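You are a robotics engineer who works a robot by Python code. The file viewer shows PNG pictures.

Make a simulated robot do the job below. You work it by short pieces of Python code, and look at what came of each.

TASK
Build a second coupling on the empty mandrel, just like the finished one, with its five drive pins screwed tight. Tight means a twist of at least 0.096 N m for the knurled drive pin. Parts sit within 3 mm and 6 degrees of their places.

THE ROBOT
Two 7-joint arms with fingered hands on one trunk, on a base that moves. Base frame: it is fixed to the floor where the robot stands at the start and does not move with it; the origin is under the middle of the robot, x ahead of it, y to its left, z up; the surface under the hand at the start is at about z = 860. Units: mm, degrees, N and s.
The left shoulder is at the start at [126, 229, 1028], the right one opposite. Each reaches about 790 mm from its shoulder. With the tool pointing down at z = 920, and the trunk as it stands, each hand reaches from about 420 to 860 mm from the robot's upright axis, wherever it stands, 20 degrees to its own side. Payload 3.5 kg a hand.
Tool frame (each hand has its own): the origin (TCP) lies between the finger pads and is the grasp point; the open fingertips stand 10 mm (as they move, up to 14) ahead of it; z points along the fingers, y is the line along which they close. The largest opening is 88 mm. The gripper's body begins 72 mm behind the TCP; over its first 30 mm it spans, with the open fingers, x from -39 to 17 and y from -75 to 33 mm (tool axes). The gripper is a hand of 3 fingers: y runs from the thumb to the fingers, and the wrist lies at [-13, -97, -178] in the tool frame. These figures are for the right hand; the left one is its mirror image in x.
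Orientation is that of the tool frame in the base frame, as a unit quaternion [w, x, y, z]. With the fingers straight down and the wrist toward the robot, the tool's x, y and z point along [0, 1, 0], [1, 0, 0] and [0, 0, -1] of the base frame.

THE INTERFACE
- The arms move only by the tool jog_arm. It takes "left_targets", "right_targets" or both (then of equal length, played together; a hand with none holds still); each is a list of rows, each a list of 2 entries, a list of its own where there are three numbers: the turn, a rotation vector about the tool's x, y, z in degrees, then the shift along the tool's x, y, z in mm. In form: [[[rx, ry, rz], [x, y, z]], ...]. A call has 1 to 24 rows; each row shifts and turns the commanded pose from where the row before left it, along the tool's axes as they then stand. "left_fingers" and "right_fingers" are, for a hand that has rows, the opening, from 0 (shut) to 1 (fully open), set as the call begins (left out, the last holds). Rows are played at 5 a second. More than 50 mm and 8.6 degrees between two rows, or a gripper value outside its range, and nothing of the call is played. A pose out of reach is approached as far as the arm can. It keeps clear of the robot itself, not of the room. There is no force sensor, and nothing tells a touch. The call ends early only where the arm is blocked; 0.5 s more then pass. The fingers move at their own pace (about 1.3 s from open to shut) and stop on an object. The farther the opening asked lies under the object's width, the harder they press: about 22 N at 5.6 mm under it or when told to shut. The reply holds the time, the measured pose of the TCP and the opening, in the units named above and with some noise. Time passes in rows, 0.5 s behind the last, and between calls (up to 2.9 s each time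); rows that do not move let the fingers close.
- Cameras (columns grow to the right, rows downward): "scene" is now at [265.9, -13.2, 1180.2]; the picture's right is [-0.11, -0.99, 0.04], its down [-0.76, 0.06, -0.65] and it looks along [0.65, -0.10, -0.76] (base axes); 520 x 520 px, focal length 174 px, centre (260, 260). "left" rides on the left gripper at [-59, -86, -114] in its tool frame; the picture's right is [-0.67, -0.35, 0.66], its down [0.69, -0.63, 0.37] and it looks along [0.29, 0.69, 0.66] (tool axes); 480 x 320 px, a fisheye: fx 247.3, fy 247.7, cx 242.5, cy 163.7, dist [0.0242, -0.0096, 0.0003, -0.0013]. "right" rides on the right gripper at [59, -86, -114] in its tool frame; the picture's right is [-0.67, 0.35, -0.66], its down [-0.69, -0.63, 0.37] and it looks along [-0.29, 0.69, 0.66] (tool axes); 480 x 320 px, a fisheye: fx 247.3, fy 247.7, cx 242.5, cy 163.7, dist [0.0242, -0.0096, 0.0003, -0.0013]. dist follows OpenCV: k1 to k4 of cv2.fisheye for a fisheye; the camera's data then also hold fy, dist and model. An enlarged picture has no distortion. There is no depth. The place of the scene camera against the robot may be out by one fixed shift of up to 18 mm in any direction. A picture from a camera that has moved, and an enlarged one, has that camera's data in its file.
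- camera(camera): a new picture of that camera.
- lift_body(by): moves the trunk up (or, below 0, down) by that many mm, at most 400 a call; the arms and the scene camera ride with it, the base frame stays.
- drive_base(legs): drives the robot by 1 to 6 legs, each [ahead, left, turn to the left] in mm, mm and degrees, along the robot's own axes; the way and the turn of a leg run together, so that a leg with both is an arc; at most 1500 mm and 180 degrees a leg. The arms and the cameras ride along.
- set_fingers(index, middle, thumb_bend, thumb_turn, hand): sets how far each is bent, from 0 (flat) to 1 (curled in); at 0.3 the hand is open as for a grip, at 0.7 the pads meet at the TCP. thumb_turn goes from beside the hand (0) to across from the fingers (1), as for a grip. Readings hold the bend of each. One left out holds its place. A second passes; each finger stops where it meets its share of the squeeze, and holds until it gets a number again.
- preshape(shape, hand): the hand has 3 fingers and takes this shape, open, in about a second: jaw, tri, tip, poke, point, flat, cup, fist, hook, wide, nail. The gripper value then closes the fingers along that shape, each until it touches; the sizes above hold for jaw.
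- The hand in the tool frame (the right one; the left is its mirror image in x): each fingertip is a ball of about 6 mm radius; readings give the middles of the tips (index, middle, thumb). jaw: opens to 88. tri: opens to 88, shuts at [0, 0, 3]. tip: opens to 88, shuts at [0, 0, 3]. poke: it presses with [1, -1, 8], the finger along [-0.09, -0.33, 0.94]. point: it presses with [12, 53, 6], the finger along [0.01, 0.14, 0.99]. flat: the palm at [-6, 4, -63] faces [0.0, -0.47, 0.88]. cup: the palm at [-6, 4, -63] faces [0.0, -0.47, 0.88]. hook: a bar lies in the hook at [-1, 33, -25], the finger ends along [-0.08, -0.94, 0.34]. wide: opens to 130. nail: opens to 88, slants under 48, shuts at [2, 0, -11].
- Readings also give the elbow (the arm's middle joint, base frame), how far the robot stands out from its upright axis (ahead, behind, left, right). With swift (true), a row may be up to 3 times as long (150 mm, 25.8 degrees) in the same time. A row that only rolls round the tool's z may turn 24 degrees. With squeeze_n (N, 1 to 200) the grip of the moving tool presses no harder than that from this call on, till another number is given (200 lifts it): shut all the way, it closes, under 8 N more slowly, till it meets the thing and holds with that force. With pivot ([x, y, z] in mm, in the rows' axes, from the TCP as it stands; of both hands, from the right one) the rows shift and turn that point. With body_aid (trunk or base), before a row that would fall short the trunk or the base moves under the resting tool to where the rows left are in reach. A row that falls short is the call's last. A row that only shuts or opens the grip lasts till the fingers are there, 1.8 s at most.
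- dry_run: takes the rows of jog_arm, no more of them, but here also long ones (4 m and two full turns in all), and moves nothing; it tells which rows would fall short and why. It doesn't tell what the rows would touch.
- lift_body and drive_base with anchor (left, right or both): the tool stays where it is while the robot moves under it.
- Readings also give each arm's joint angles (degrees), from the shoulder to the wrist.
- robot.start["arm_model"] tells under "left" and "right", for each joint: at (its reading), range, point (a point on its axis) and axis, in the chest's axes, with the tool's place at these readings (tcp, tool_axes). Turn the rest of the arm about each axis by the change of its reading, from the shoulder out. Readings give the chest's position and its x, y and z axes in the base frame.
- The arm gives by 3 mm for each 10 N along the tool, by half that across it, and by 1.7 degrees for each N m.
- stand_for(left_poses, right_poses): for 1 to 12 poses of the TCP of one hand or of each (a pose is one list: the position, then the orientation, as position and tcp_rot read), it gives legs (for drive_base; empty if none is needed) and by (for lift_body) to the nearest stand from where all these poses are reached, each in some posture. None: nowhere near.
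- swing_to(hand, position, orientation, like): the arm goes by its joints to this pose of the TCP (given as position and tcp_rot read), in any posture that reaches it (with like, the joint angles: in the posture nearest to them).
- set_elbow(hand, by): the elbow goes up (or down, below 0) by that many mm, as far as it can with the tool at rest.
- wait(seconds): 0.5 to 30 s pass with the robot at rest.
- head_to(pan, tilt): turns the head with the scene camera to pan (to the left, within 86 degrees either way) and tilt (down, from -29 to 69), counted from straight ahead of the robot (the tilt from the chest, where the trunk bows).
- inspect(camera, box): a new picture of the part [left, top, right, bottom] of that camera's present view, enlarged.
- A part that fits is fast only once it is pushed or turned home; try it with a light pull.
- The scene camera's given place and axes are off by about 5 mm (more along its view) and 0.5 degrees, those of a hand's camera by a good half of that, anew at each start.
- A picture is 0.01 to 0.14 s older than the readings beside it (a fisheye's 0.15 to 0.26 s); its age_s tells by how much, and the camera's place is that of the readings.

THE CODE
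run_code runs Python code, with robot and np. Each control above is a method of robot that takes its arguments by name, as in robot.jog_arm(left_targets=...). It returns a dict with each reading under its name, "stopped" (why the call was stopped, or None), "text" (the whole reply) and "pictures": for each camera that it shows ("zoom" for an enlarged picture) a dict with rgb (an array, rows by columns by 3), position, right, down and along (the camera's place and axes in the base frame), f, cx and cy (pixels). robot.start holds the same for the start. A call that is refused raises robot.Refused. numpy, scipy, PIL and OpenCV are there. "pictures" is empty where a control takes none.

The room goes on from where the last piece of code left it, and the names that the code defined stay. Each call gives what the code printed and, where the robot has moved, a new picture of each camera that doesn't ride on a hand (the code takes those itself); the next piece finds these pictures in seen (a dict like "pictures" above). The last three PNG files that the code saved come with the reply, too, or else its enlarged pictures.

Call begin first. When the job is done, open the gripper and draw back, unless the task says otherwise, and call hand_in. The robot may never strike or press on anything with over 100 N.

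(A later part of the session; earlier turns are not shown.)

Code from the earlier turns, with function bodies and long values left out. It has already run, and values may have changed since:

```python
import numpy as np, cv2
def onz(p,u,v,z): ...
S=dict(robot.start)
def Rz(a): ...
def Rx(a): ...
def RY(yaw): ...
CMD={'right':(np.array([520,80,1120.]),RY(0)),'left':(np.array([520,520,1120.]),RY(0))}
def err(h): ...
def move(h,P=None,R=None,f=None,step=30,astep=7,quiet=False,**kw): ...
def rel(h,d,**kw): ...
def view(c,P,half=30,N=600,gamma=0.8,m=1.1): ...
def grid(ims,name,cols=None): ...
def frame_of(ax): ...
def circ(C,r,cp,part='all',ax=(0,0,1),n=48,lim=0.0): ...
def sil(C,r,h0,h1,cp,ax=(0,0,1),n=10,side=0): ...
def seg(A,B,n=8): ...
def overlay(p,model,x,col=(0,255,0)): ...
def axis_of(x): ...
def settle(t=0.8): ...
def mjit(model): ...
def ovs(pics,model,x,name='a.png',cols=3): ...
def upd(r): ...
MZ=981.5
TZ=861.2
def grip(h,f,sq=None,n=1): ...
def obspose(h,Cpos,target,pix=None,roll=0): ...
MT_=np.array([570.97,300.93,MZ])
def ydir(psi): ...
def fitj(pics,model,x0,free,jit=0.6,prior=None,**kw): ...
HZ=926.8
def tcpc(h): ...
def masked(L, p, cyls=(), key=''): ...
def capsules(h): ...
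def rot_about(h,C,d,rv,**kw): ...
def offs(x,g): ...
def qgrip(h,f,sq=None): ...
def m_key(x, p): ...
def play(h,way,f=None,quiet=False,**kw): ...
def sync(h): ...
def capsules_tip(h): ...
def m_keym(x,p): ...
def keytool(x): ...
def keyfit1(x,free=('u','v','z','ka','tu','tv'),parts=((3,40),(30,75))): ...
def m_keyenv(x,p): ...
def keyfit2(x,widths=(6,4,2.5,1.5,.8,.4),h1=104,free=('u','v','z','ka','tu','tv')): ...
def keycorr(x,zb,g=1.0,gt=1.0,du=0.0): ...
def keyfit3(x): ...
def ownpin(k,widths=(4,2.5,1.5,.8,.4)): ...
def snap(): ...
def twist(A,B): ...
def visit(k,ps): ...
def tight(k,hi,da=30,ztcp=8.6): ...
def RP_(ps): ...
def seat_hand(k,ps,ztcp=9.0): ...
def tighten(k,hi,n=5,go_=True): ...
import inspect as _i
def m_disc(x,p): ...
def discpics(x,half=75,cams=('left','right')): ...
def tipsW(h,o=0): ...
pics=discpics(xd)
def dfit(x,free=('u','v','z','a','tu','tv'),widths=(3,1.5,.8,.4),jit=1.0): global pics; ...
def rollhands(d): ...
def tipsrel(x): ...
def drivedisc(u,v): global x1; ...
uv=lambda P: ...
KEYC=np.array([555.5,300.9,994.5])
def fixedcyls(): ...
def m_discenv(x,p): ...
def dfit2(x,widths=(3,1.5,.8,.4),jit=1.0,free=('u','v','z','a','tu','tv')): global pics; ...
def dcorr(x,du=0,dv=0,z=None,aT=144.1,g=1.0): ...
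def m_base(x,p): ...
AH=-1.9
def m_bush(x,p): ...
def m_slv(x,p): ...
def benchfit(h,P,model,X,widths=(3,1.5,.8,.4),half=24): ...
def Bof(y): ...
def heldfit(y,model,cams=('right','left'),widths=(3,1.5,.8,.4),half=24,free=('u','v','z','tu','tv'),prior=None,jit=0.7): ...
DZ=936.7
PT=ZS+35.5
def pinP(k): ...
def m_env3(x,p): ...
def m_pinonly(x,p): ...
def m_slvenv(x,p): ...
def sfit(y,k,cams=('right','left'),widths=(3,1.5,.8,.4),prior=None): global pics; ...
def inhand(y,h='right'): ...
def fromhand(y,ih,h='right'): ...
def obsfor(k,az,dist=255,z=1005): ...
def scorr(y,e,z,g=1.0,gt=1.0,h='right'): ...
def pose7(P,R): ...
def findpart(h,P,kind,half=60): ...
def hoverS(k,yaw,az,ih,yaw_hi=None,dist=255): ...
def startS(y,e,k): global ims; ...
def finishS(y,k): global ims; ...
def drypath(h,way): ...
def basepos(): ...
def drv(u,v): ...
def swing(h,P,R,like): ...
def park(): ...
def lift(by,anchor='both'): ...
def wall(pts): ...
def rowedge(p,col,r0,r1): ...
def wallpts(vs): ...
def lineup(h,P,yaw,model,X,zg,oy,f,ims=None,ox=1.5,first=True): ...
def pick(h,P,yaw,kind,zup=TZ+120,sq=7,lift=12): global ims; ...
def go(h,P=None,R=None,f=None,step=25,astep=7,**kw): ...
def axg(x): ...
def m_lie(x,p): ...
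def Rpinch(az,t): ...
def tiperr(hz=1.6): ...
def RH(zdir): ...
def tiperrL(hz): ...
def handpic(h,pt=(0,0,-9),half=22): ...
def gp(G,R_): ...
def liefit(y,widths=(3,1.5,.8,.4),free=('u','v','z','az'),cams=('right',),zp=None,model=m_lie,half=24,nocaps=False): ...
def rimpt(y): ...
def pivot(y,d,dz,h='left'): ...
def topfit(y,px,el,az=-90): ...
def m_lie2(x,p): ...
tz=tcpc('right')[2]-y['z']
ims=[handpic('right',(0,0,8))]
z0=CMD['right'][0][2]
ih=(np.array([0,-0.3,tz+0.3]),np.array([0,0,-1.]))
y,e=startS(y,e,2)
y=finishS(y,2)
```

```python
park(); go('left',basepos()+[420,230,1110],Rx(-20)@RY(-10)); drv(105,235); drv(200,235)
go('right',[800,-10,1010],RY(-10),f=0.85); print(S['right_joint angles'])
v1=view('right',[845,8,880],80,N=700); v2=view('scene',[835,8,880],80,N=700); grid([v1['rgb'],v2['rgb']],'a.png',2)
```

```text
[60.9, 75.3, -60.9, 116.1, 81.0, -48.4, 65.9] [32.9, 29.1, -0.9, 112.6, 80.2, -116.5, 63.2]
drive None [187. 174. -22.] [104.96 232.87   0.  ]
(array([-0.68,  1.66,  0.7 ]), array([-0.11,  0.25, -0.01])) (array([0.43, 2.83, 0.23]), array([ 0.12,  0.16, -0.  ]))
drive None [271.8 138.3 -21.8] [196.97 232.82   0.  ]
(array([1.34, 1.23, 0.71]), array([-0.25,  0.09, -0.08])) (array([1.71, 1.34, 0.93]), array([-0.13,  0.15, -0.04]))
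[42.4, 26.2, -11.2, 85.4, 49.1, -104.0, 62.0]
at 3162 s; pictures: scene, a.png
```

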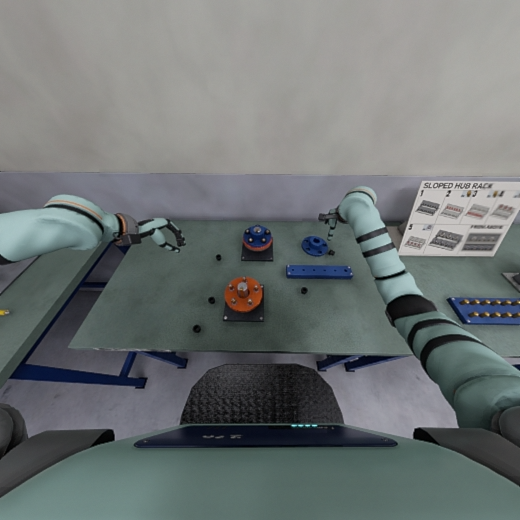

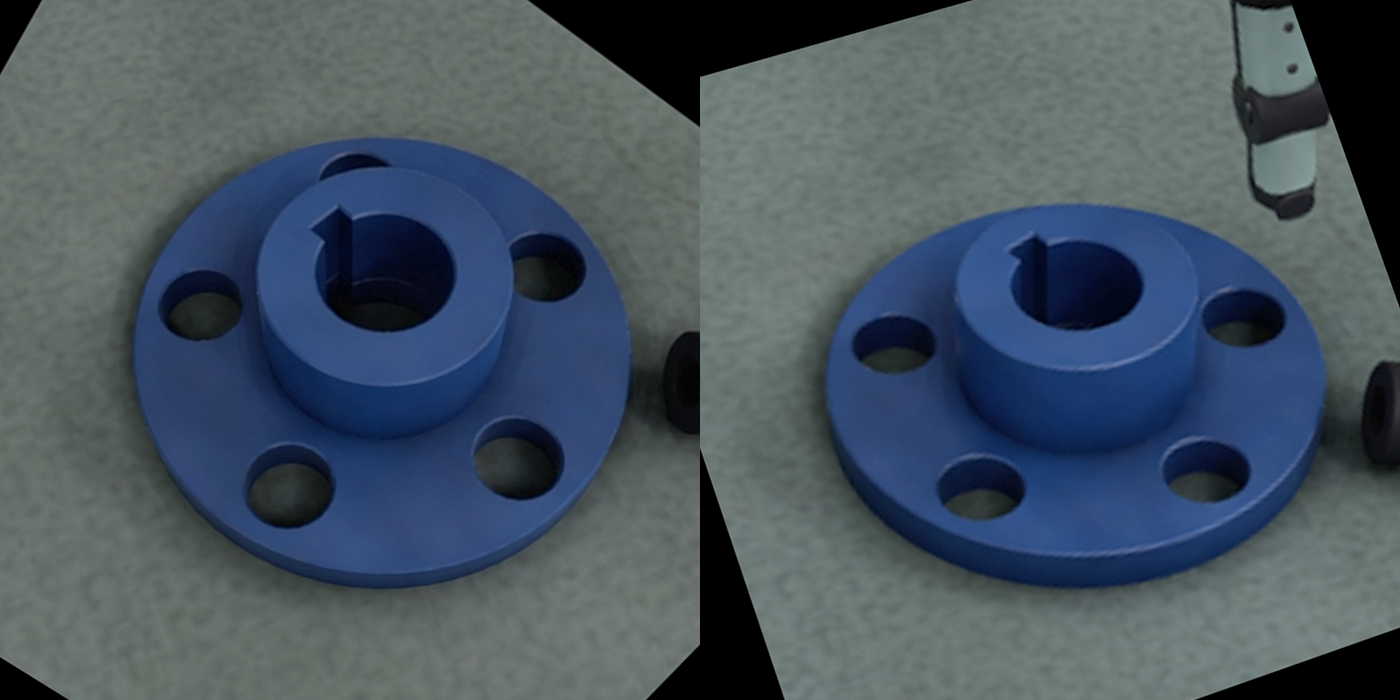

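```python
Cb=onz(v1,385,273,TZ+40); Kk=onz(v1,327,219,TZ+40); ak=np.degrees(np.arctan2(*(Kk-Cb)[[1,0]])); print(Cb,ak,np.linalg.norm(Kk-Cb))
def m_blue(x,p):
    cp=p['position'];ax=axis_of(x);B=np.array([x['u'],x['v'],x['z']]);e1,e2,_=frame_of(ax); F=B+ax*x['h']; Tp=B+ax*x['H']
    dirn=lambda a:np.cos(np.radians(a))*e1+np.sin(np.radians(a))*e2
    oc=list(p.get('cyls',[])); boss=[(B,x['rb']+1,F[2],Tp[2]+1)]; above=(cp-Tp)@ax>25
    L=[circ(F-ax*0.2,x['ro']-0.2,cp,'far',ax,96),circ(B+ax*0.2,x['ro']-0.2,cp,'near',ax,96,lim=0.15),sil(B,x['ro'],1,x['h']-1,cp,ax,5)]
    if (cp-F)@ax>40: L+=[circ(F-ax*0.2+x['pc']*dirn(x['ak']+36+72*k),x['rh'],cp,'all',ax,24) for k in range(5)]
    L=masked(L,p,oc+boss,'bl1')
    L2=[sil(B,x['rb'],x['h']+2,x['H']-1.5,cp,ax,12),circ(Tp-ax*0.2,x['rb']-0.2,cp,'far',ax,48)]
    if above:
        P_,T_,m_=circ(Tp-ax*0.2,x['ri'],cp,'all',ax,48); d=dirn(x['ak']); s=dirn(x['ak']+90)
        L2.append((P_,T_,m_&~(((P_-Tp)@d>0)&(np.abs((P_-Tp)@s)<5.5))))
        w=x['kw']/2; r0=np.sqrt(x['ri']**2-w*w); Tq=Tp-ax*0.2
        L2+=[seg(Tq+d*r0+s*w,Tq+d*x['kd']+s*w,6),seg(Tq+d*r0-s*w,Tq+d*x['kd']-s*w,6),seg(Tq+d*x['kd']-s*w,Tq+d*x['kd']+s*w,8)]
    return L+masked(L2,p,oc,'bl2')
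xh=dict(u=Cb[0],v=Cb[1],z=TZ,ak=ak,tu=0,tv=0,ro=58.8,h=12,H=40.5,rb=27.8,ri=15.3,pc=43.85,rh=9.9,kw=8.6,kd=19.9)
v1.update(grp='right',jit=0.01)
xh=fitj([v1],m_blue,xh,['u','v','ak'],widths=(4,2,1),thr=1.2)
xh=fitj([v1],m_blue,xh,['u','v','z','ak','ro','h','H','rb','ri','rh','kw','kd'],widths=(1.5,.8,.4),prior=dict(z=(TZ,0.5)),thr=1.2)
grid([overlay(v1,mjit(m_blue),xh)],'a.png',1)
```

```text
[848.64  -1.96 901.2 ] 17.526334598340625 18.960851235571266
{'u': 849.11, 'v': -2.16, 'ak': 19.0} med 0.112 [250] off [[-0.0, -0.0, -0.0]]
{'u': 849.2, 'v': -2.18, 'z': 861.53, 'ak': 18.98, 'ro': 58.76, 'h': 11.48, 'H': 39.44, 'rb': 27.91, 'ri': 15.0, 'rh': 9.87, 'kw': 8.14, 'kd': 19.1} med 0.059 [278] off [[-0.0, -0.0, 0.0]]
at 3162 s; pictures: a.png
```

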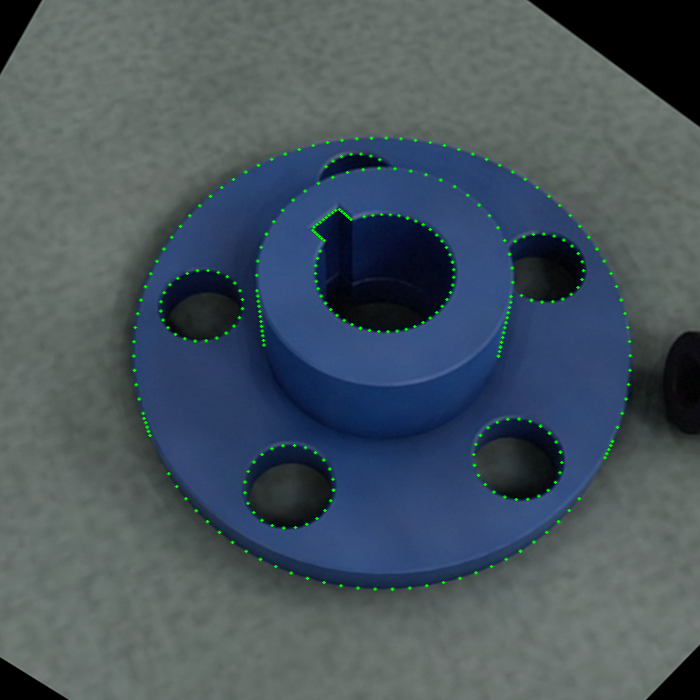

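```python
XH={k:xh[k] for k in('ro','h','H','rb','ri','pc','rh','kw','kd')}
def bluefit(x,cams=('right',),free=('u','v','z','ak'),widths=(3,1.5,.8,.4),prior=None,half=72):
    global pics
    pics=[]; caps=capsules('right')+capsules('left')
    for c in cams:
        p=view(c,Bof(x)+[0,0,18],half,N=600); p.update(grp=c,caps=caps,jit=0.01 if len(cams)==1 else 0.8); pics.append(p)
    return fitj(pics,m_blue,x,list(free),widths=widths,prior=prior,thr=1.2)
def linehub(x,yaw,zg=27):
    R=RY(yaw); go('right',Bof(x)+[0,0,75],R,f=0.82); go('right',Bof(x)+[0,0,zg+6],R,step=8)
    for it in range(4):
        x=bluefit(x,prior=dict(z=(TZ,0.6))); e=Bof(x)+[0,0,zg]-R@[0,-0.3,0]-tcpc('right'); print(' e',e.round(2))
        if np.abs(e[:2]).max()<0.7 and abs(e[2])<1 or it==3: break
        rel('right',e*(1 if it==0 else 0.75),step=3,quiet=True)
    return x
xh=linehub(xh,-20); ims=[overlay(pics[0],mjit(m_blue),xh)]
z0=tcpc('right')[2]; grip('right',0.52,200); rel('right',[0,0,10],step=2,quiet=True); settle()
FH=('u','v','z','ak','tu','tv')
xh=bluefit(dict(xh,z=xh['z']+5),free=FH,widths=(5,3,1.5,.8,.4)); print(err('right'),tcpc('right')-Bof(xh),S['right_gripper_width'],S['right_fingertips'])
ims.append(overlay(pics[0],mjit(m_blue),xh)); grid(ims,'a.png',2)
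```

```text
{'u': 849.61, 'v': -1.26, 'z': 861.38, 'ak': 19.03} med 0.083 [179] off [[-0.0, -0.0, 0.0]]
 e [ 1.49 -0.67 -5.31]
{'u': 850.38, 'v': -2.69, 'z': 861.35, 'ak': 18.99} med 0.083 [174] off [[-0.0, -0.0, 0.0]]
 e [0.07 0.77 0.45]
{'u': 850.35, 'v': -2.68, 'z': 861.39, 'ak': 18.94} med 0.082 [175] off [[-0.0, -0.0, 0.0]]
 e [-0.22  0.14  0.1 ]
grip right 0.52 w 50.2 [[7.1, 31.1, 3.6], [-7.1, 30.8, 3.4], [0.3, -31.9, 2.6]] 
{'u': 849.83, 'v': -3.4, 'z': 861.9, 'ak': 18.35, 'tu': -0.06, 'tv': 0.17} med 0.083 [193] off [[-0.0, 0.0, -0.0]]
(array([ 1.09, -1.19, -1.58]), array([0.08, 0.08, 0.24])) [ 0.93  0.14 34.19] 49.4 [[7.4, 31.3, 4.0], [-7.3, 31.0, 4.4], [0.3, -31.9, 2.6]]
at 3173 s; pictures: scene, a.png
```

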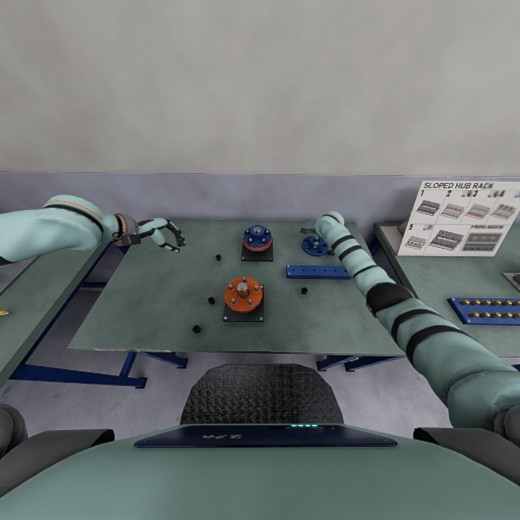

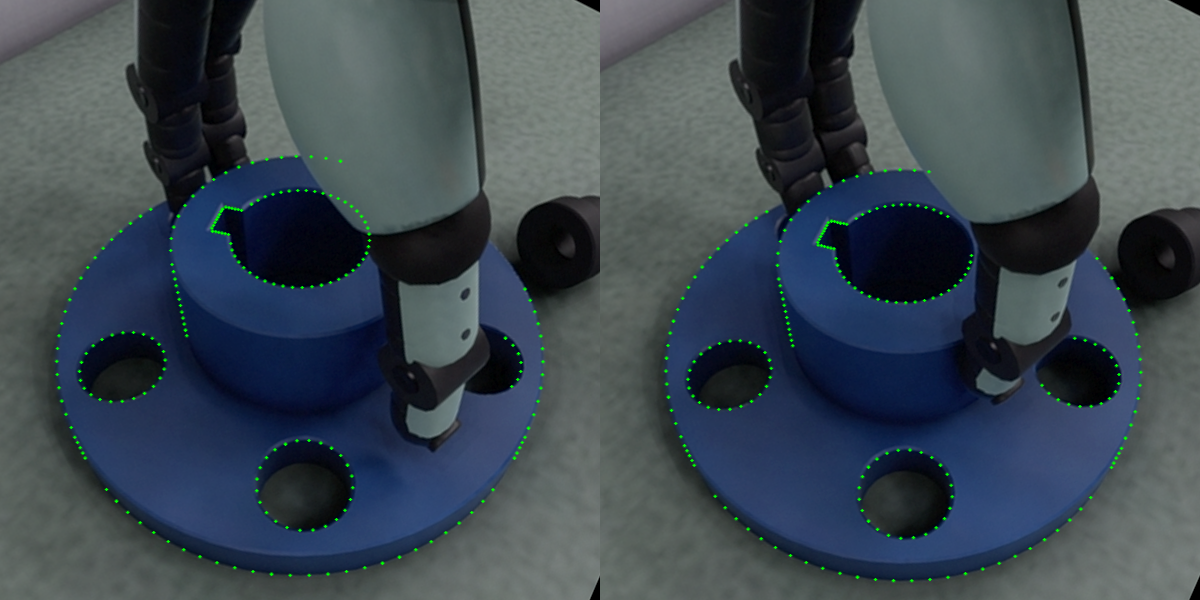

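```python
qgrip('right',0.8); settle(); sync('right')
def linehub2(x,zg):
    R=CMD['right'][1]
    for it in range(4):
        x=bluefit(dict(x,z=TZ,tu=0,tv=0),prior=dict(z=(TZ,0.6))); e=Bof(x)+[0,0,zg]-R@[0,-0.3,0]-tcpc('right'); print(' e',e.round(2))
        if np.abs(e[:2]).max()<0.7 and abs(e[2])<1 or it==3: break
        rel('right',e*(1 if it==0 else 0.75),step=3,quiet=True)
    return x
xh=linehub2(xh,23.5)
grip('right',0,200); ims=[]
for dz in (4,4):
    rel('right',[0,0,dz],step=2,quiet=True); settle()
    xh=bluefit(dict(xh,z=xh['z']+2),free=FH,widths=(4,3,1.5,.8,.4)); print(err('right'),tcpc('right')-Bof(xh),S['right_gripper_width'],S['right_fingertips'])
    ims.append(overlay(pics[0],mjit(m_blue),xh))
grid(ims,'a.png',2)
```

```text
{'u': 849.28, 'v': -1.01, 'z': 860.31, 'ak': 18.32} med 0.091 [181] off [[-0.0, -0.0, -0.0]]
 e [ -0.3   -0.51 -13.58]
{'u': 850.49, 'v': -2.12, 'z': 860.71, 'ak': 18.39} med 0.09 [178] off [[-0.0, 0.0, -0.0]]
 e [-0.5  -0.59 -0.38]
grip right 0 w 45.5 [[7.6, 30.0, 4.2], [-8.0, 30.7, 2.9], [0.1, -31.4, 2.7]] 
{'u': 850.05, 'v': -2.0, 'z': 860.33, 'ak': 18.33, 'tu': 0.03, 'tv': -0.01} med 0.082 [185] off [[-0.0, 0.0, -0.0]]
(array([ 0.71, -1.39, -3.39]), array([-0.01,  0.32,  0.24])) [ 0.35 -0.19 24.34] 44.4 [[7.6, 30.0, 4.2], [-8.8, 29.0, 3.2], [0.1, -31.4, 2.7]]
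{'u': 850.15, 'v': -1.78, 'z': 863.67, 'ak': 18.19, 'tu': -0.27, 'tv': -0.76} med 0.07 [186] off [[-0.0, -0.0, -0.0]]
(array([ 0.92, -1.63, -4.69]), array([-0.01,  0.32,  0.24])) [ 0.44 -0.33 24.6 ] 44.1 [[7.6, 30.0, 4.2], [-8.8, 29.0, 3.2], [0.1, -31.4, 2.7]]
at 3182 s; pictures: scene, a.png
```

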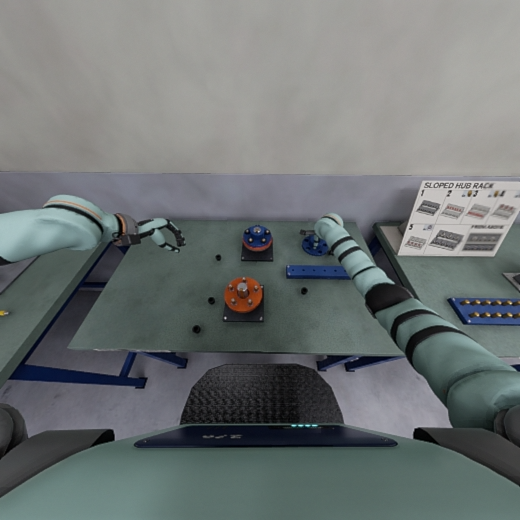

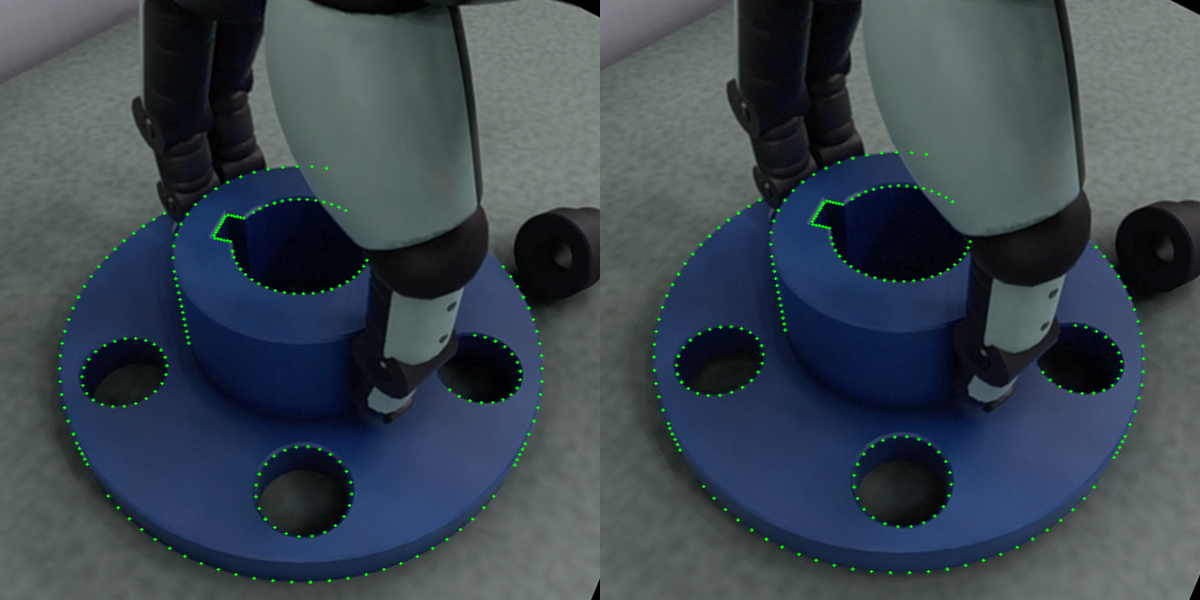

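```python
def hubin(x,widths=(4,3,1.5,.8,.4)):
    x=bluefit(x,free=FH,widths=widths); print('   in hand',(CMD['right'][1].T@(Bof(x)-tcpc('right'))).round(2),S['right_gripper_width'],S['right_fingertips']); return x
def hubmove(x,d,da,step=8,astep=5):
    P0,Ra=CMD['right']; move('right',P0+np.array(d,float),Rz(da)@Ra,step=step,astep=astep,quiet=True); settle()
    return dict(x,u=x['u']+d[0],v=x['v']+d[1],z=x['z']+d[2],ak=x['ak']+da)
rel('right',[0,0,3],step=2,quiet=True); upd(robot.wait(seconds=6)); settle(); xh=hubin(dict(xh,z=xh['z']+3))
print(drypath('right',[(CMD['right'][0]+[-25,25,0],RY(20))]))
xh=hubin(hubmove(xh,[-25,25,0],40))
grid([overlay(pics[0],mjit(m_blue),xh)],'a.png',1)
```

```text
{'u': 849.71, 'v': -3.51, 'z': 869.97, 'ak': 18.78, 'tu': -0.23, 'tv': -1.06} med 0.076 [187] off [[-0.0, -0.0, 0.0]]
   in hand [ 0.82 -0.82 25.01] 43.5 [[7.6, 30.0, 4.2], [-5.5, 29.9, 2.8], [0.1, -31.4, 2.7]]
(3, 'every row is in reach')
{'u': 826.2, 'v': 23.04, 'z': 870.21, 'ak': 58.18, 'tu': 0.91, 'tv': -1.95} med 0.078 [189] off [[-0.0, 0.0, 0.0]]
   in hand [ 1.13 -1.02 25.65] 43.8 [[7.6, 30.0, 4.2], [-5.5, 29.9, 2.8], [0.8, -30.8, 2.9]]
at 3194 s; pictures: scene, a.png
```

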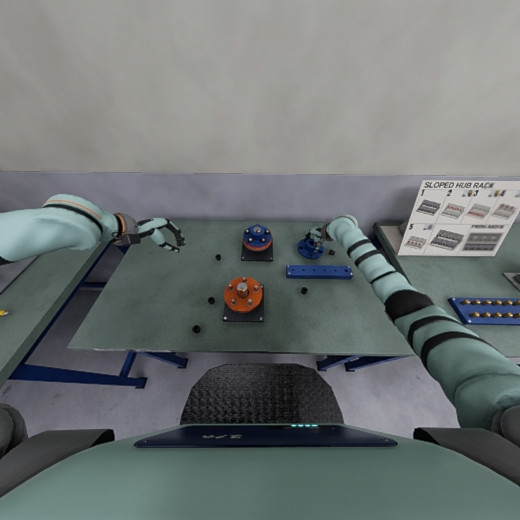

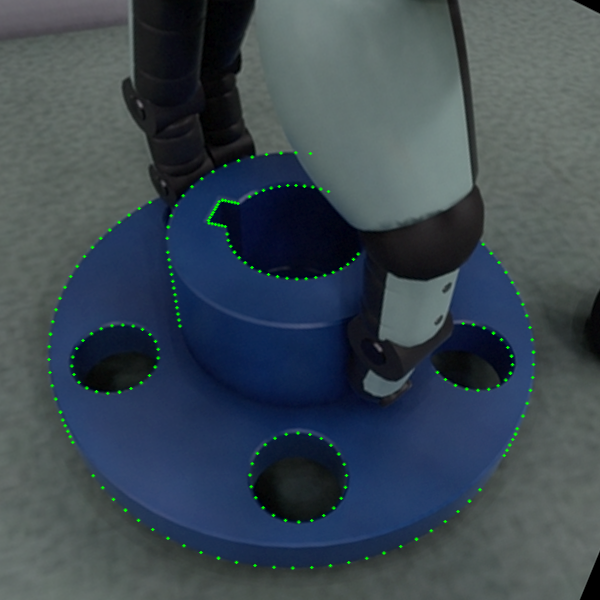

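```python
P0=CMD['right'][0]; print(drypath('right',[(P0+[0,0,28],RY(20)),([580,-35,P0[2]+28],RY(70)),([580,-35,P0[2]-10],RY(70))]))
xh=hubin(hubmove(xh,[0,0,28],0,step=5))
assert xh['z']>894 and (tcpc('right')-Bof(xh))[2]<29
xh=hubin(hubmove(xh,[580-xh['u'],-35-xh['v'],0],50,step=16,astep=4),widths=(5,4,3,1.5,.8,.4))
xh=hubin(hubmove(xh,[0,0,TZ+5-xh['z']],0,step=5))
grid([overlay(pics[0],mjit(m_blue),xh)],'a.png',1); print(err('right'))
```

```text
(6, 'every row is in reach')
{'u': 825.66, 'v': 22.19, 'z': 899.24, 'ak': 58.1, 'tu': 0.91, 'tv': -2.12} med 0.057 [190] off [[-0.0, 0.0, 0.0]]
   in hand [ 1.16 -0.85 25.82] 43.8 [[7.6, 30.0, 4.2], [-5.5, 29.9, 2.8], [0.8, -30.8, 2.9]]
{'u': 580.45, 'v': -33.99, 'z': 899.65, 'ak': 107.84, 'tu': 2.92, 'tv': -1.23} med 0.077 [190] off [[-0.0, -0.0, 0.0]]
   in hand [ 1.   -0.74 26.62] 43.6 [[7.6, 30.0, 4.2], [-7.7, 30.5, 2.2], [-0.1, -31.2, 3.5]]
{'u': 577.38, 'v': -35.58, 'z': 863.87, 'ak': 107.86, 'tu': 2.68, 'tv': -1.12} med 0.074 [188] off [[-0.0, -0.0, 0.0]]
   in hand [ 1.07 -0.77 26.75] 43.6 [[7.6, 30.0, 4.2], [-7.7, 30.5, 2.2], [-0.1, -31.2, 3.5]]
(array([ 0.15, -1.65, -0.84]), array([-0.  ,  0.11, -0.27]))
at 3204 s; pictures: scene, a.png
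```

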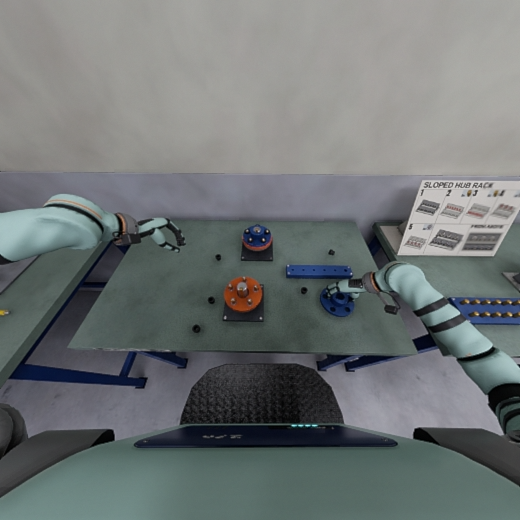

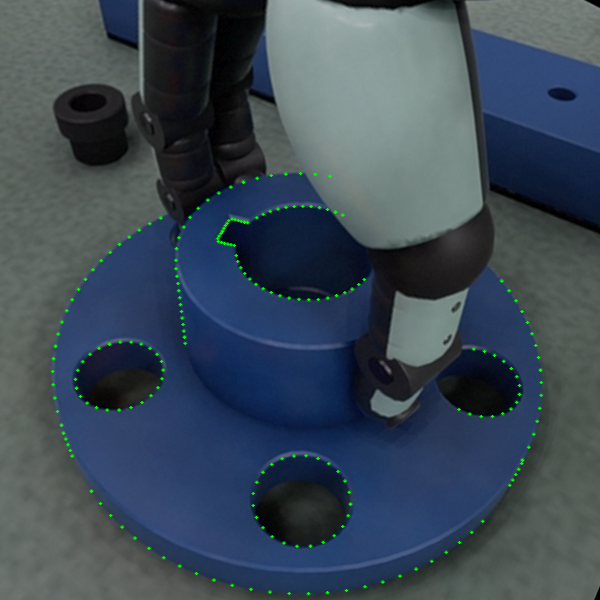

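```python
rel('right',[0,0,-6],step=1.5,quiet=True); settle(); xh=hubin(dict(xh,z=TZ,tu=0,tv=0)); print(err('right'))
qgrip('right',0.82); settle(); sync('right'); go('right',CMD['right'][0]+[0,0,60],step=10)
xh=bluefit(dict(xh,tu=0,tv=0),prior=dict(z=(TZ,0.6)))
go('right',basepos()+[480,-220,1060],Rx(10)@RY(20)); drv(105,240); drv(105,345)
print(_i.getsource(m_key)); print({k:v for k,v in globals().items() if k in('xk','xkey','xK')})
P,R_,a=obspose('left',np.array([KEYC[0],KEYC[1],0])+250*ydir(115)+[0,0,1000],KEYC-[0,0,8]); print(P,a); OBK=(P,R_)
go('left',P+[0,30,60],R_); go('left',P,R_,step=15)
go('right',[MT_[0]+5,MT_[1]-25,1050],RY(70))
ims=[view(c,KEYC-[0,0,8],25,N=600) for c in('right','left')]; grid([p['rgb'] for p in ims],'a.png',2)
```

```text
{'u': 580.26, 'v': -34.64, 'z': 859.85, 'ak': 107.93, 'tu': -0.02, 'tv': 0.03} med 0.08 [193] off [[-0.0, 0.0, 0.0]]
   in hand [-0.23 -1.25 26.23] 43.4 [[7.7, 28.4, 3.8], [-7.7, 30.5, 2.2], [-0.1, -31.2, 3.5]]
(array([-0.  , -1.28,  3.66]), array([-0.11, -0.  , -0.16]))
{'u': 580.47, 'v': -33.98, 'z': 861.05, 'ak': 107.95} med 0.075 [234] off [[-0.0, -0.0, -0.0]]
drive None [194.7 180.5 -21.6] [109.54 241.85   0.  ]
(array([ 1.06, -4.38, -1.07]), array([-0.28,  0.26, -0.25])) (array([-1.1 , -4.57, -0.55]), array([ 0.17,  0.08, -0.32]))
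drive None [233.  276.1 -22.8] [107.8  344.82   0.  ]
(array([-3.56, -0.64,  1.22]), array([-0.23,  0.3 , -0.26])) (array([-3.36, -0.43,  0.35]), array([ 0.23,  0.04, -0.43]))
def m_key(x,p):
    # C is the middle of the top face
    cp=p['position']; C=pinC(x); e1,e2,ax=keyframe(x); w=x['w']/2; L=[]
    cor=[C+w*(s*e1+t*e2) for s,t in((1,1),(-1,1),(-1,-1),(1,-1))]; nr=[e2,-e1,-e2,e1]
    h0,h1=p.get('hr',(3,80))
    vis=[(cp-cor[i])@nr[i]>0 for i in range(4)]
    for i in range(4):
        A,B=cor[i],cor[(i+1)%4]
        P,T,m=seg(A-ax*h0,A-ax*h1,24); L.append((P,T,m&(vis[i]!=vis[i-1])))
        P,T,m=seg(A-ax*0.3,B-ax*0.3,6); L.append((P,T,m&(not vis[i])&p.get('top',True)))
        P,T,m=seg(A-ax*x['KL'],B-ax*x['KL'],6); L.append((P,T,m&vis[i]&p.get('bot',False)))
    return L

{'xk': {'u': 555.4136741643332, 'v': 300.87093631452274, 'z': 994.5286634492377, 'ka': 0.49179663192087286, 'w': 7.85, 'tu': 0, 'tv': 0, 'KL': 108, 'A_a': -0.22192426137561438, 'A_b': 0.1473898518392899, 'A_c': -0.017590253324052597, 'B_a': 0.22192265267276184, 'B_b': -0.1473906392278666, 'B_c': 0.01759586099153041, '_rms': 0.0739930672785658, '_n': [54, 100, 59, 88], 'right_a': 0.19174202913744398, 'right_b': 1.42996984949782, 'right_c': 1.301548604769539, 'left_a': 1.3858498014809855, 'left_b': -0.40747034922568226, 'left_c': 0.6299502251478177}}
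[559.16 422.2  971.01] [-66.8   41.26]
at 3229 s; pictures: scene, a.png
```

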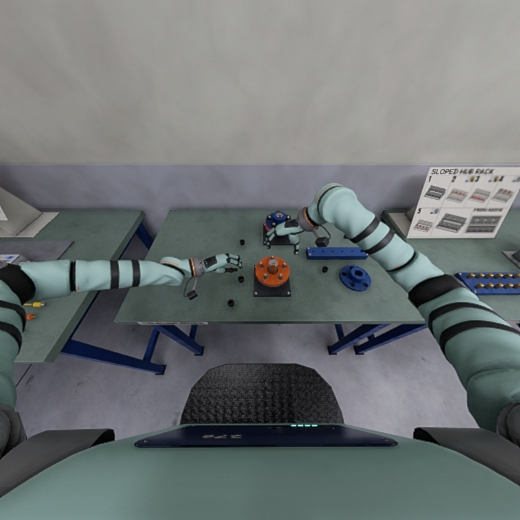

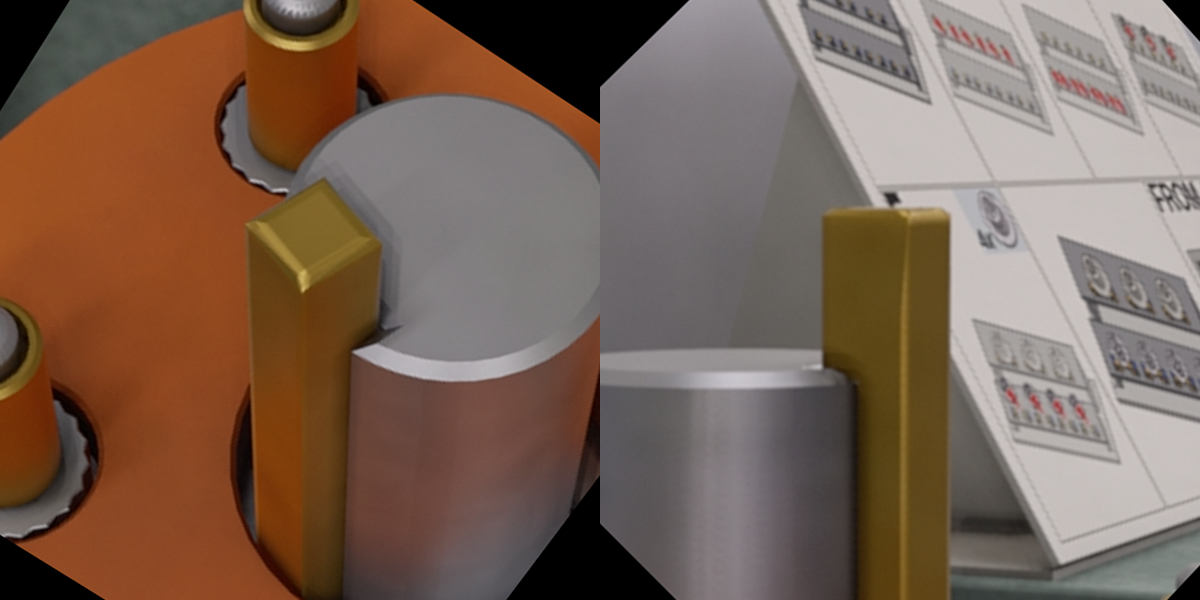

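```python
def m_km(x,p):
    cp=p['position']; y=dict(x,u=x['ku'],v=x['kv'],z=x['kz'],tu=x['ktu'],tv=x['ktv']); oc=list(p.get('occ',[]))
    L=masked(m_key(y,p),p,[(MT_,11.0,HZ,MZ)]+oc,'key')
    return L+masked([sil(MT_,15.05,-30,-2.5,cp,n=20),circ(MT_,13.9,cp,'far',n=64,lim=0.3)],p,[(KEYC,6.3,HZ,995.5)]+oc,'mand')
pk=[]
for c in('right','left'):
    p=view(c,[MT_[0]-5,MT_[1],975],30,N=600); p.update(grp=c,caps=capsules('right')+capsules('left'),hr=(2,42)); pk.append(p)
xk2=dict(ku=555.4,kv=300.9,kz=994.5,ktu=0,ktv=0,ka=0,w=7.85,KL=108)
xk2=fitj(pk,m_km,xk2,['ku','kv','kz','ka','ktu','ktv'],jit=1.0,widths=(2.5,1.5,.8,.4),thr=1.2)
print(xk2['ku']-MT_[0],xk2['kv']-MT_[1]); ovs(pk,m_km,xk2,cols=2)
```

```text
{'ku': 555.19, 'kv': 299.73, 'kz': 994.67, 'ka': 24.06, 'ktu': 0.16, 'ktv': -0.98} med 0.041 [80, 90] off [[1.2, 0.0, 0.8], [0.4, 0.5, -0.5]]
-15.7775151685928 -1.2045074220202423
at 3229 s; pictures: a.png
```

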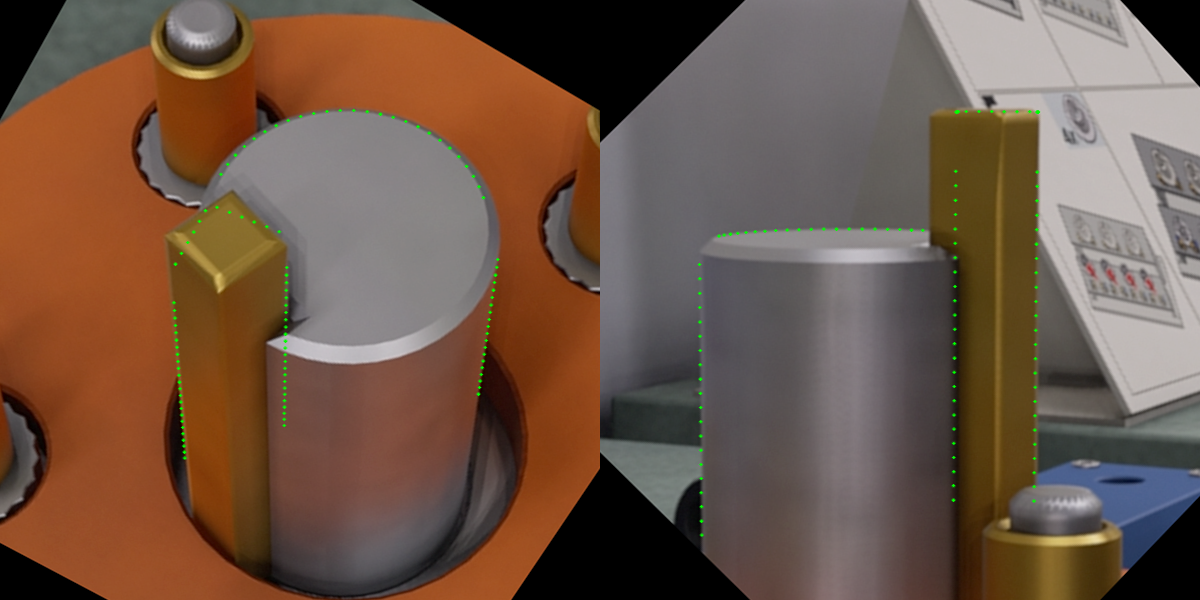

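```python
for p in pk: p['hr']=(0.5,12.5); p.pop('_mkey',None)
xk2=dict(ku=555.6,kv=300.9,kz=994.5,ktu=0,ktv=0,ka=0,w=7.85,KL=108)
xk2=fitj(pk,m_km,xk2,['ku','kv','kz','ka'],jit=1.0,widths=(2,1.2,.8,.4),thr=1.2,prior=dict(ka=(0,2)))
print(xk2['ku']-MT_[0],xk2['kv']-MT_[1]); ovs(pk,m_km,xk2,cols=2)
```

```text
{'ku': 555.9, 'kv': 301.13, 'kz': 994.64, 'ka': -1.9} med 0.021 [90, 89] off [[1.7, 0.4, -0.0], [0.5, 0.4, -0.5]]
-15.071935869644904 0.19857388453982594
at 3229 s; pictures: a.png
```

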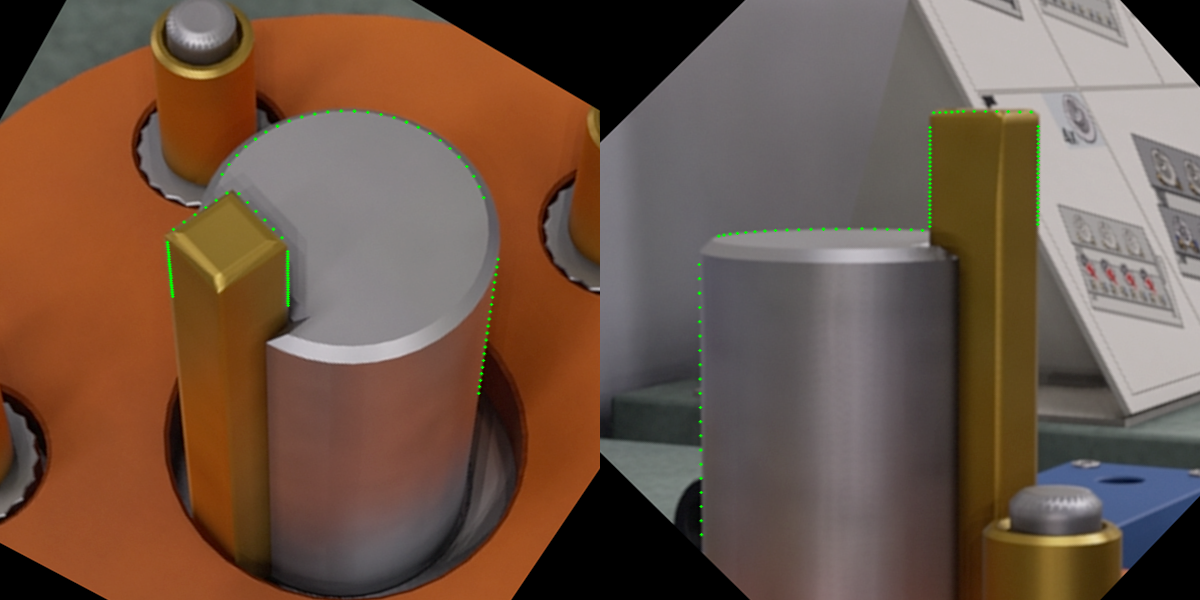

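```python
KEYC=np.array([555.9,301.13,994.6])
def m_blue2(x,p):
    cp=p['position']
    if cp[2]-x['z']>75: return m_blue(x,p)
    ax=axis_of(x);B=np.array([x['u'],x['v'],x['z']]); F=B+ax*x['h']; Tp=B+ax*x['H']; oc=list(p.get('cyls',[]))
    ab=p.setdefault('_ab',[bool((cp-Q)@ax>0) for Q in(B,F,Tp)]); boss=[(B,x['rb']+1,F[2],Tp[2]+1)]; fl=[(B,x['ro']+1,B[2]-0.5,F[2]+0.5)]
    L=masked([circ(F-ax*0.2,x['ro']-0.2,cp,'far' if ab[1] else 'near',ax,96,lim=0.1)],p,oc+(boss if ab[1] else []),'b0')
    L+=masked([circ(B+ax*0.2,x['ro']-0.2,cp,'near' if ab[0] else 'far',ax,96,lim=0.1),sil(B,x['ro'],1.2,x['h']-1.2,cp,ax,14)],p,oc,'b1x')
    L+=masked([sil(B,x['rb'],x['h']+2,x['H']-1.5,cp,ax,16),circ(Tp-ax*0.2,x['rb']-0.2,cp,'far' if ab[2] else 'near',ax,48,lim=0.1)],p,oc+fl,'b2x')
    return L
def m_env4(x,p):
    cp=p['position']; L=m_env3(x,p)
    y=dict(u=KEYC[0],v=KEYC[1],z=KEYC[2],tu=0,tv=0,ka=-1.9,w=7.85,KL=108); p['hr']=(0.5,12.5)
    return L+masked(m_key(y,p),p,list(p.get('occ',[])),'key')
def m_blueenv(x,p): return m_env4(x,p) if p.get('what')=='env' else m_blue2(x,p)
def bfit(x,widths=(3,1.5,.8,.4)):
    global pics
    pics=[]; caps=capsules('right')+capsules('left'); B=Bof(x); x=dict(x); x.setdefault('ah',AH)
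    occ=[(B,x['ro']+1.5,B[2]-2,B[2]+x['h']+2),(B,x['rb']+1.5,B[2],B[2]+x['H']+1)]
    for c in('right','left'):
        cy=[(C,r,max(z0,B[2]+12),z1) for C,r,z0,z1 in [(MT_,16,HZ,MZ+1),(KEYC,6.5,HZ,995.5)]+[(pinP(j),7,DZ,PT+1) for j in range(5)] if z1>B[2]+12] if c=='right' else [(C,r,z0,z1) for C,r,z0,z1 in [(MT_,16,HZ,min(MZ+1,B[2])),(KEYC,6.5,HZ,min(995.5,B[2]))]]
        a=view(c,B+[0,0,16],70,N=650); a.update(grp=c,caps=caps,cyls=cy)
        b=view(c,[MT_[0],MT_[1],955 if c=='left' else 935],70,N=650); b.update(grp=c,caps=caps,what='env',occ=occ); pics+=[a,b]
    x=fitj(pics,m_blueenv,x,['u','v','z','ak','tu','tv','ah'],jit=1.0,widths=widths,prior=dict(ah=(AH,0.3)),thr=1.2)
    print('   rel',(Bof(x)-MT_).round(2),'inhand',(CMD['right'][1].T@(Bof(x)+offs(x,'right')-tcpc('right'))).round(1),S['right_gripper_width']); return x
go('right',[570,60,1040],RY(20)); go('right',Bof(xh)+[-8,-10,100],RY(0),f=0.82)
xh=bluefit(dict(xh,z=TZ),prior=dict(z=(TZ,0.6)),widths=(6,4,2,1,.5))
xh=linehub(xh,xh['ak']-108,24.5)
print(drypath('right',[(CMD['right'][0]+[0,0,160],CMD['right'][1]),(np.r_[MT_[:2],1045],RY(71)),(np.r_[MT_[:2],960],RY(71))]))
grip('right',0,200); rel('right',[0,0,11],step=2,quiet=True); settle(); xh=hubin(dict(xh,z=TZ+6))
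grid([overlay(pics[0],mjit(m_blue),xh)],'a.png',1)
```

```text
{'u': 579.79, 'v': -34.56, 'z': 861.35, 'ak': 107.87} med 0.082 [262] off [[-0.0, -0.0, 0.0]]
{'u': 579.93, 'v': -35.0, 'z': 860.96, 'ak': 107.95} med 0.082 [172] off [[-0.0, 0.0, -0.0]]
 e [ 2.1   0.24 -7.24]
{'u': 580.42, 'v': -34.4, 'z': 861.24, 'ak': 107.86} med 0.084 [172] off [[-0.0, -0.0, 0.0]]
 e [-0.63 -0.82 -0.17]
{'u': 580.44, 'v': -34.39, 'z': 861.24, 'ak': 107.86} med 0.088 [167] off [[-0.0, 0.0, 0.0]]
 e [-0.6  -0.8  -0.17]
{'u': 578.6, 'v': -34.37, 'z': 861.54, 'ak': 107.89} med 0.097 [170] off [[-0.0, 0.0, 0.0]]
 e [ 0.79  0.03 -1.17]
(10, 'every row is in reach')
grip right 0 w 46.5 [[8.0, 31.5, 4.2], [-7.7, 32.4, 3.3], [1.0, -29.7, 3.0]] 
{'u': 580.58, 'v': -33.65, 'z': 871.03, 'ak': 109.03, 'tu': 0.05, 'tv': -1.8} med 0.088 [191] off [[-0.0, -0.0, -0.0]]
   in hand [ 0.81  0.61 26.87] 44.4 [[8.0, 31.5, 4.2], [-7.6, 32.3, 4.3], [0.2, -30.0, 3.4]]
at 3253 s; pictures: scene, a.png
```

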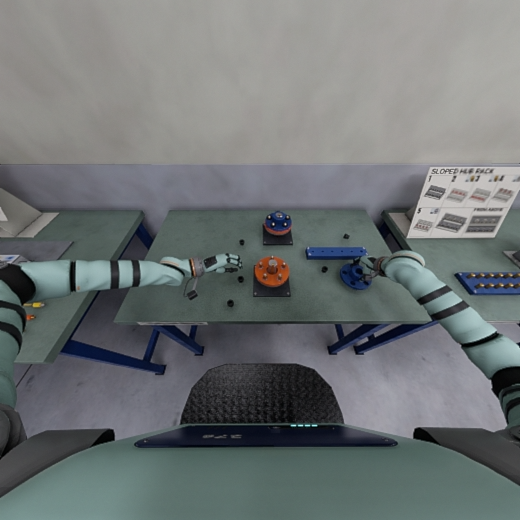

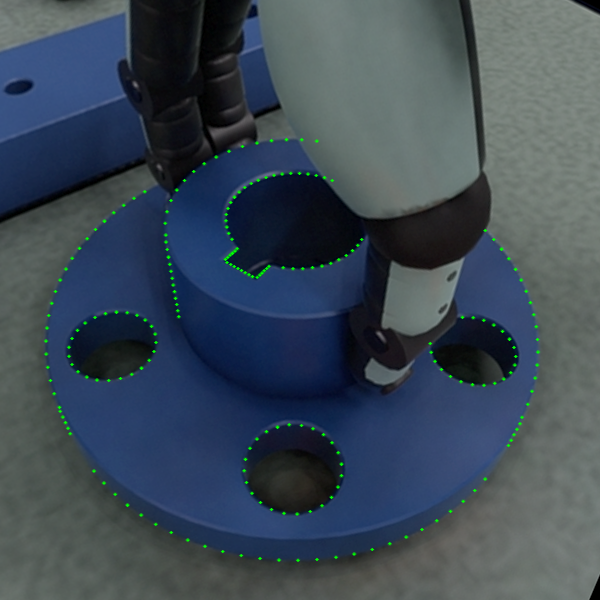

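```python
xh=hubmove(xh,[-10,10,24],0,step=6)
xh=hubin(hubmove(xh,[560-xh['u'],150-xh['v'],0],179-xh['ak'],step=14,astep=5),widths=(5,4,3,1.5,.8,.4))
ihz=(CMD['right'][1].T@(Bof(xh)-tcpc('right'))); assert ihz[2]<30 and abs(ihz[0])<2.5
xh=hubmove(xh,[0,0,1010-xh['z']],0,step=10)
xh=hubmove(xh,[MT_[0]-xh['u'],MT_[1]-xh['v'],0],0,step=14)
xh=bfit(xh,widths=(5,4,3,1.5,.8,.4)); ovs(pics,m_blueenv,xh,cols=2)
```

```text
{'u': 558.38, 'v': 152.27, 'z': 893.89, 'ak': 179.04, 'tu': 2.03, 'tv': -0.45} med 0.078 [189] off [[-0.0, 0.0, 0.0]]
   in hand [ 0.88  0.36 27.22] 43.9 [[8.0, 31.5, 4.2], [-7.6, 32.3, 4.3], [0.2, -30.0, 3.4]]
{'u': 571.6, 'v': 300.51, 'z': 1007.4, 'ak': 179.65, 'tu': 3.13, 'tv': -1.06, 'ah': -1.93} med 0.096 [178, 51, 98, 155] off [[1.5, 0.2, 1.6], [1.3, -0.3, 0.4]]
   rel [ 0.63 -0.42 25.9 ] inhand [ 1.2  1.  28. ] 43.6
at 3267 s; pictures: scene, a.png
```

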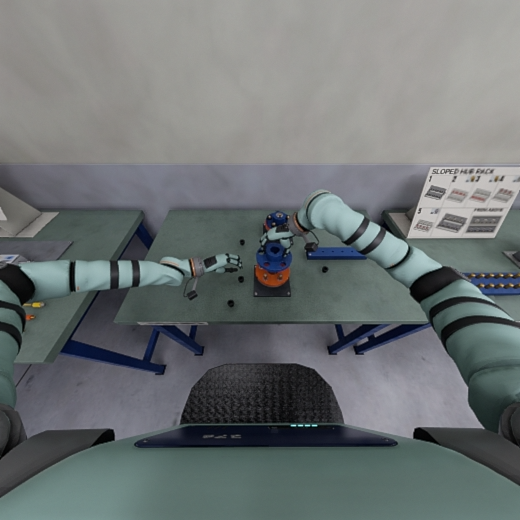

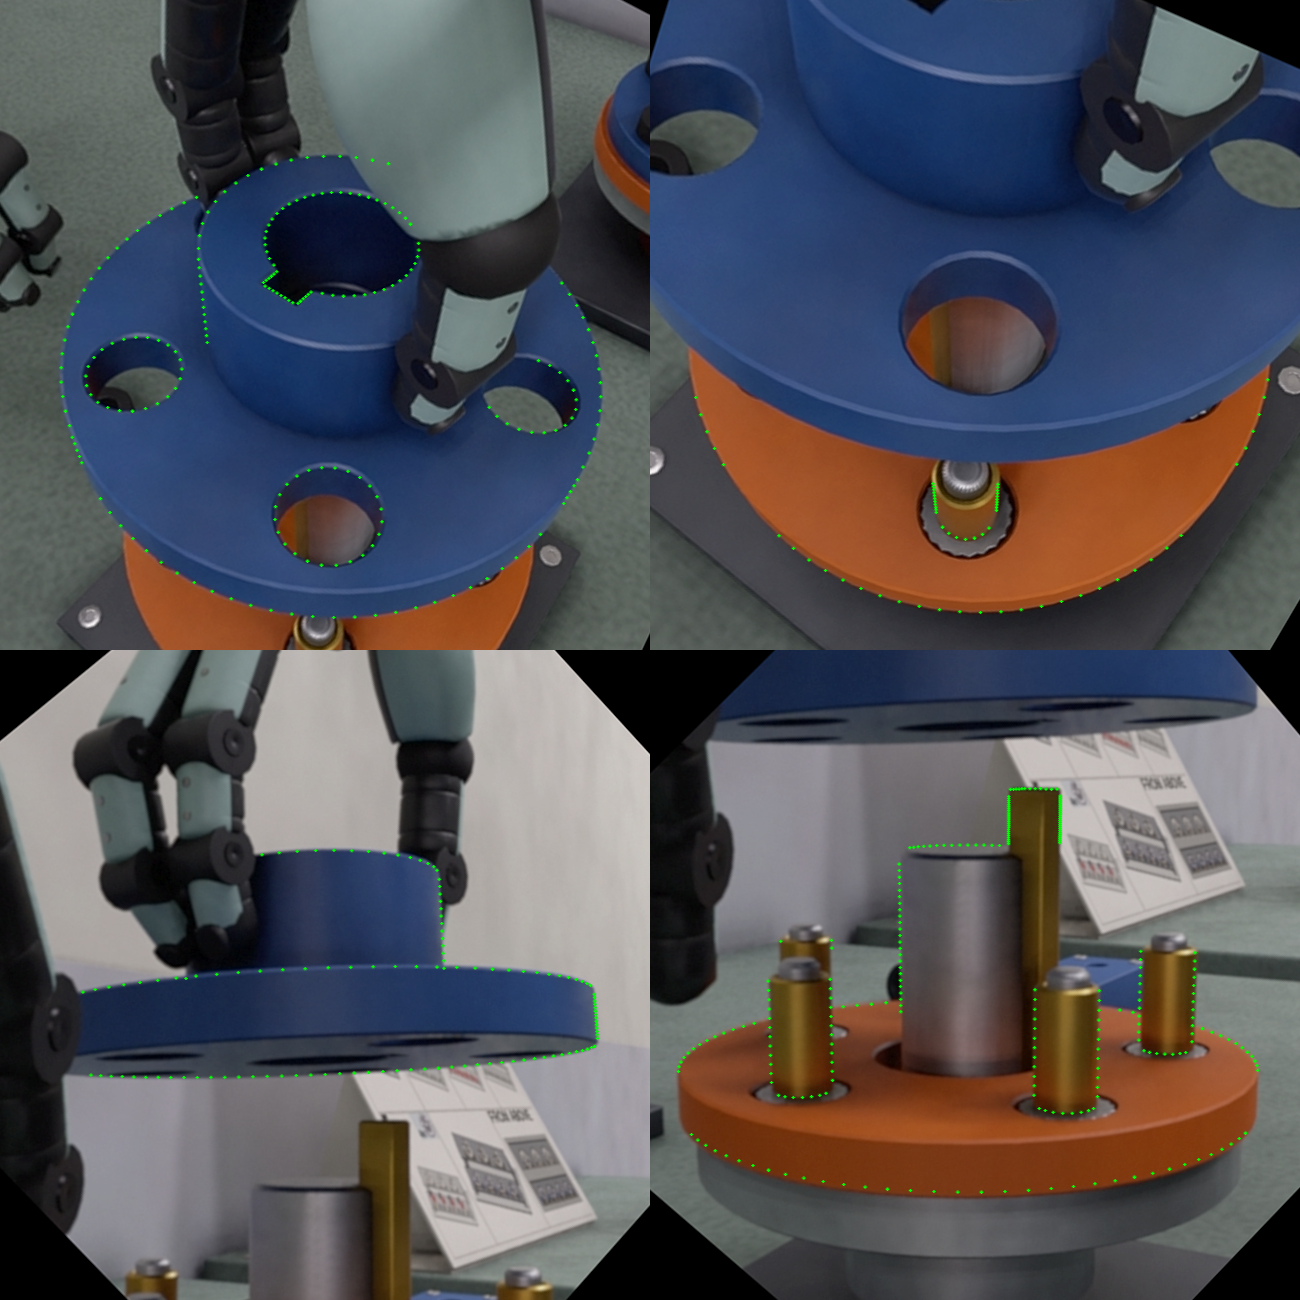

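```python
def bcorr(x,du,dv,z,aT=179.0,g=1.0,gt=1.0):
    B=Bof(x); d=np.array([g*(MT_[0]+du-B[0]),g*(MT_[1]+dv-B[1]),z-B[2]]); Bh=B+offs(x,'right')-tcpc('right')+CMD['right'][0]
    rot_about('right',Bh,d,[gt*x['tv'],-gt*x['tu'],g*(aT-x['ak'])],step=2.5,astep=1.0,quiet=True); settle()
    return dict(x,u=B[0]+d[0],v=B[1]+d[1],z=z,tu=x['tu']*(1-gt),tv=x['tv']*(1-gt),ak=x['ak']+g*(aT-x['ak']))
xh=bfit(bcorr(xh,-0.6,0,997.5))
if np.hypot(xh['u']-MT_[0]+0.6,xh['v']-MT_[1])>0.6: xh=bfit(bcorr(xh,-0.6,0,997,g=0.8,gt=0.7))
ovs(pics,m_blueenv,xh,cols=2)
```

```text
{'u': 568.23, 'v': 301.35, 'z': 997.91, 'ak': 178.82, 'tu': 0.74, 'tv': 0.07, 'ah': -2.23} med 0.098 [192, 46, 86, 147] off [[0.9, -0.4, 1.0], [1.4, -0.7, -0.8]]
   rel [-2.74  0.42 16.41] inhand [ 1.2  0.2 28.1] 43.6
{'u': 569.42, 'v': 300.85, 'z': 996.73, 'ak': 178.72, 'tu': 0.58, 'tv': -0.07, 'ah': -2.29} med 0.095 [179, 46, 81, 147] off [[1.2, -0.6, 1.0], [1.3, -0.6, -0.8]]
   rel [-1.55 -0.08 15.23] inhand [ 1.7  0.1 28.5] 43.6
at 3271 s; pictures: scene, a.png
```

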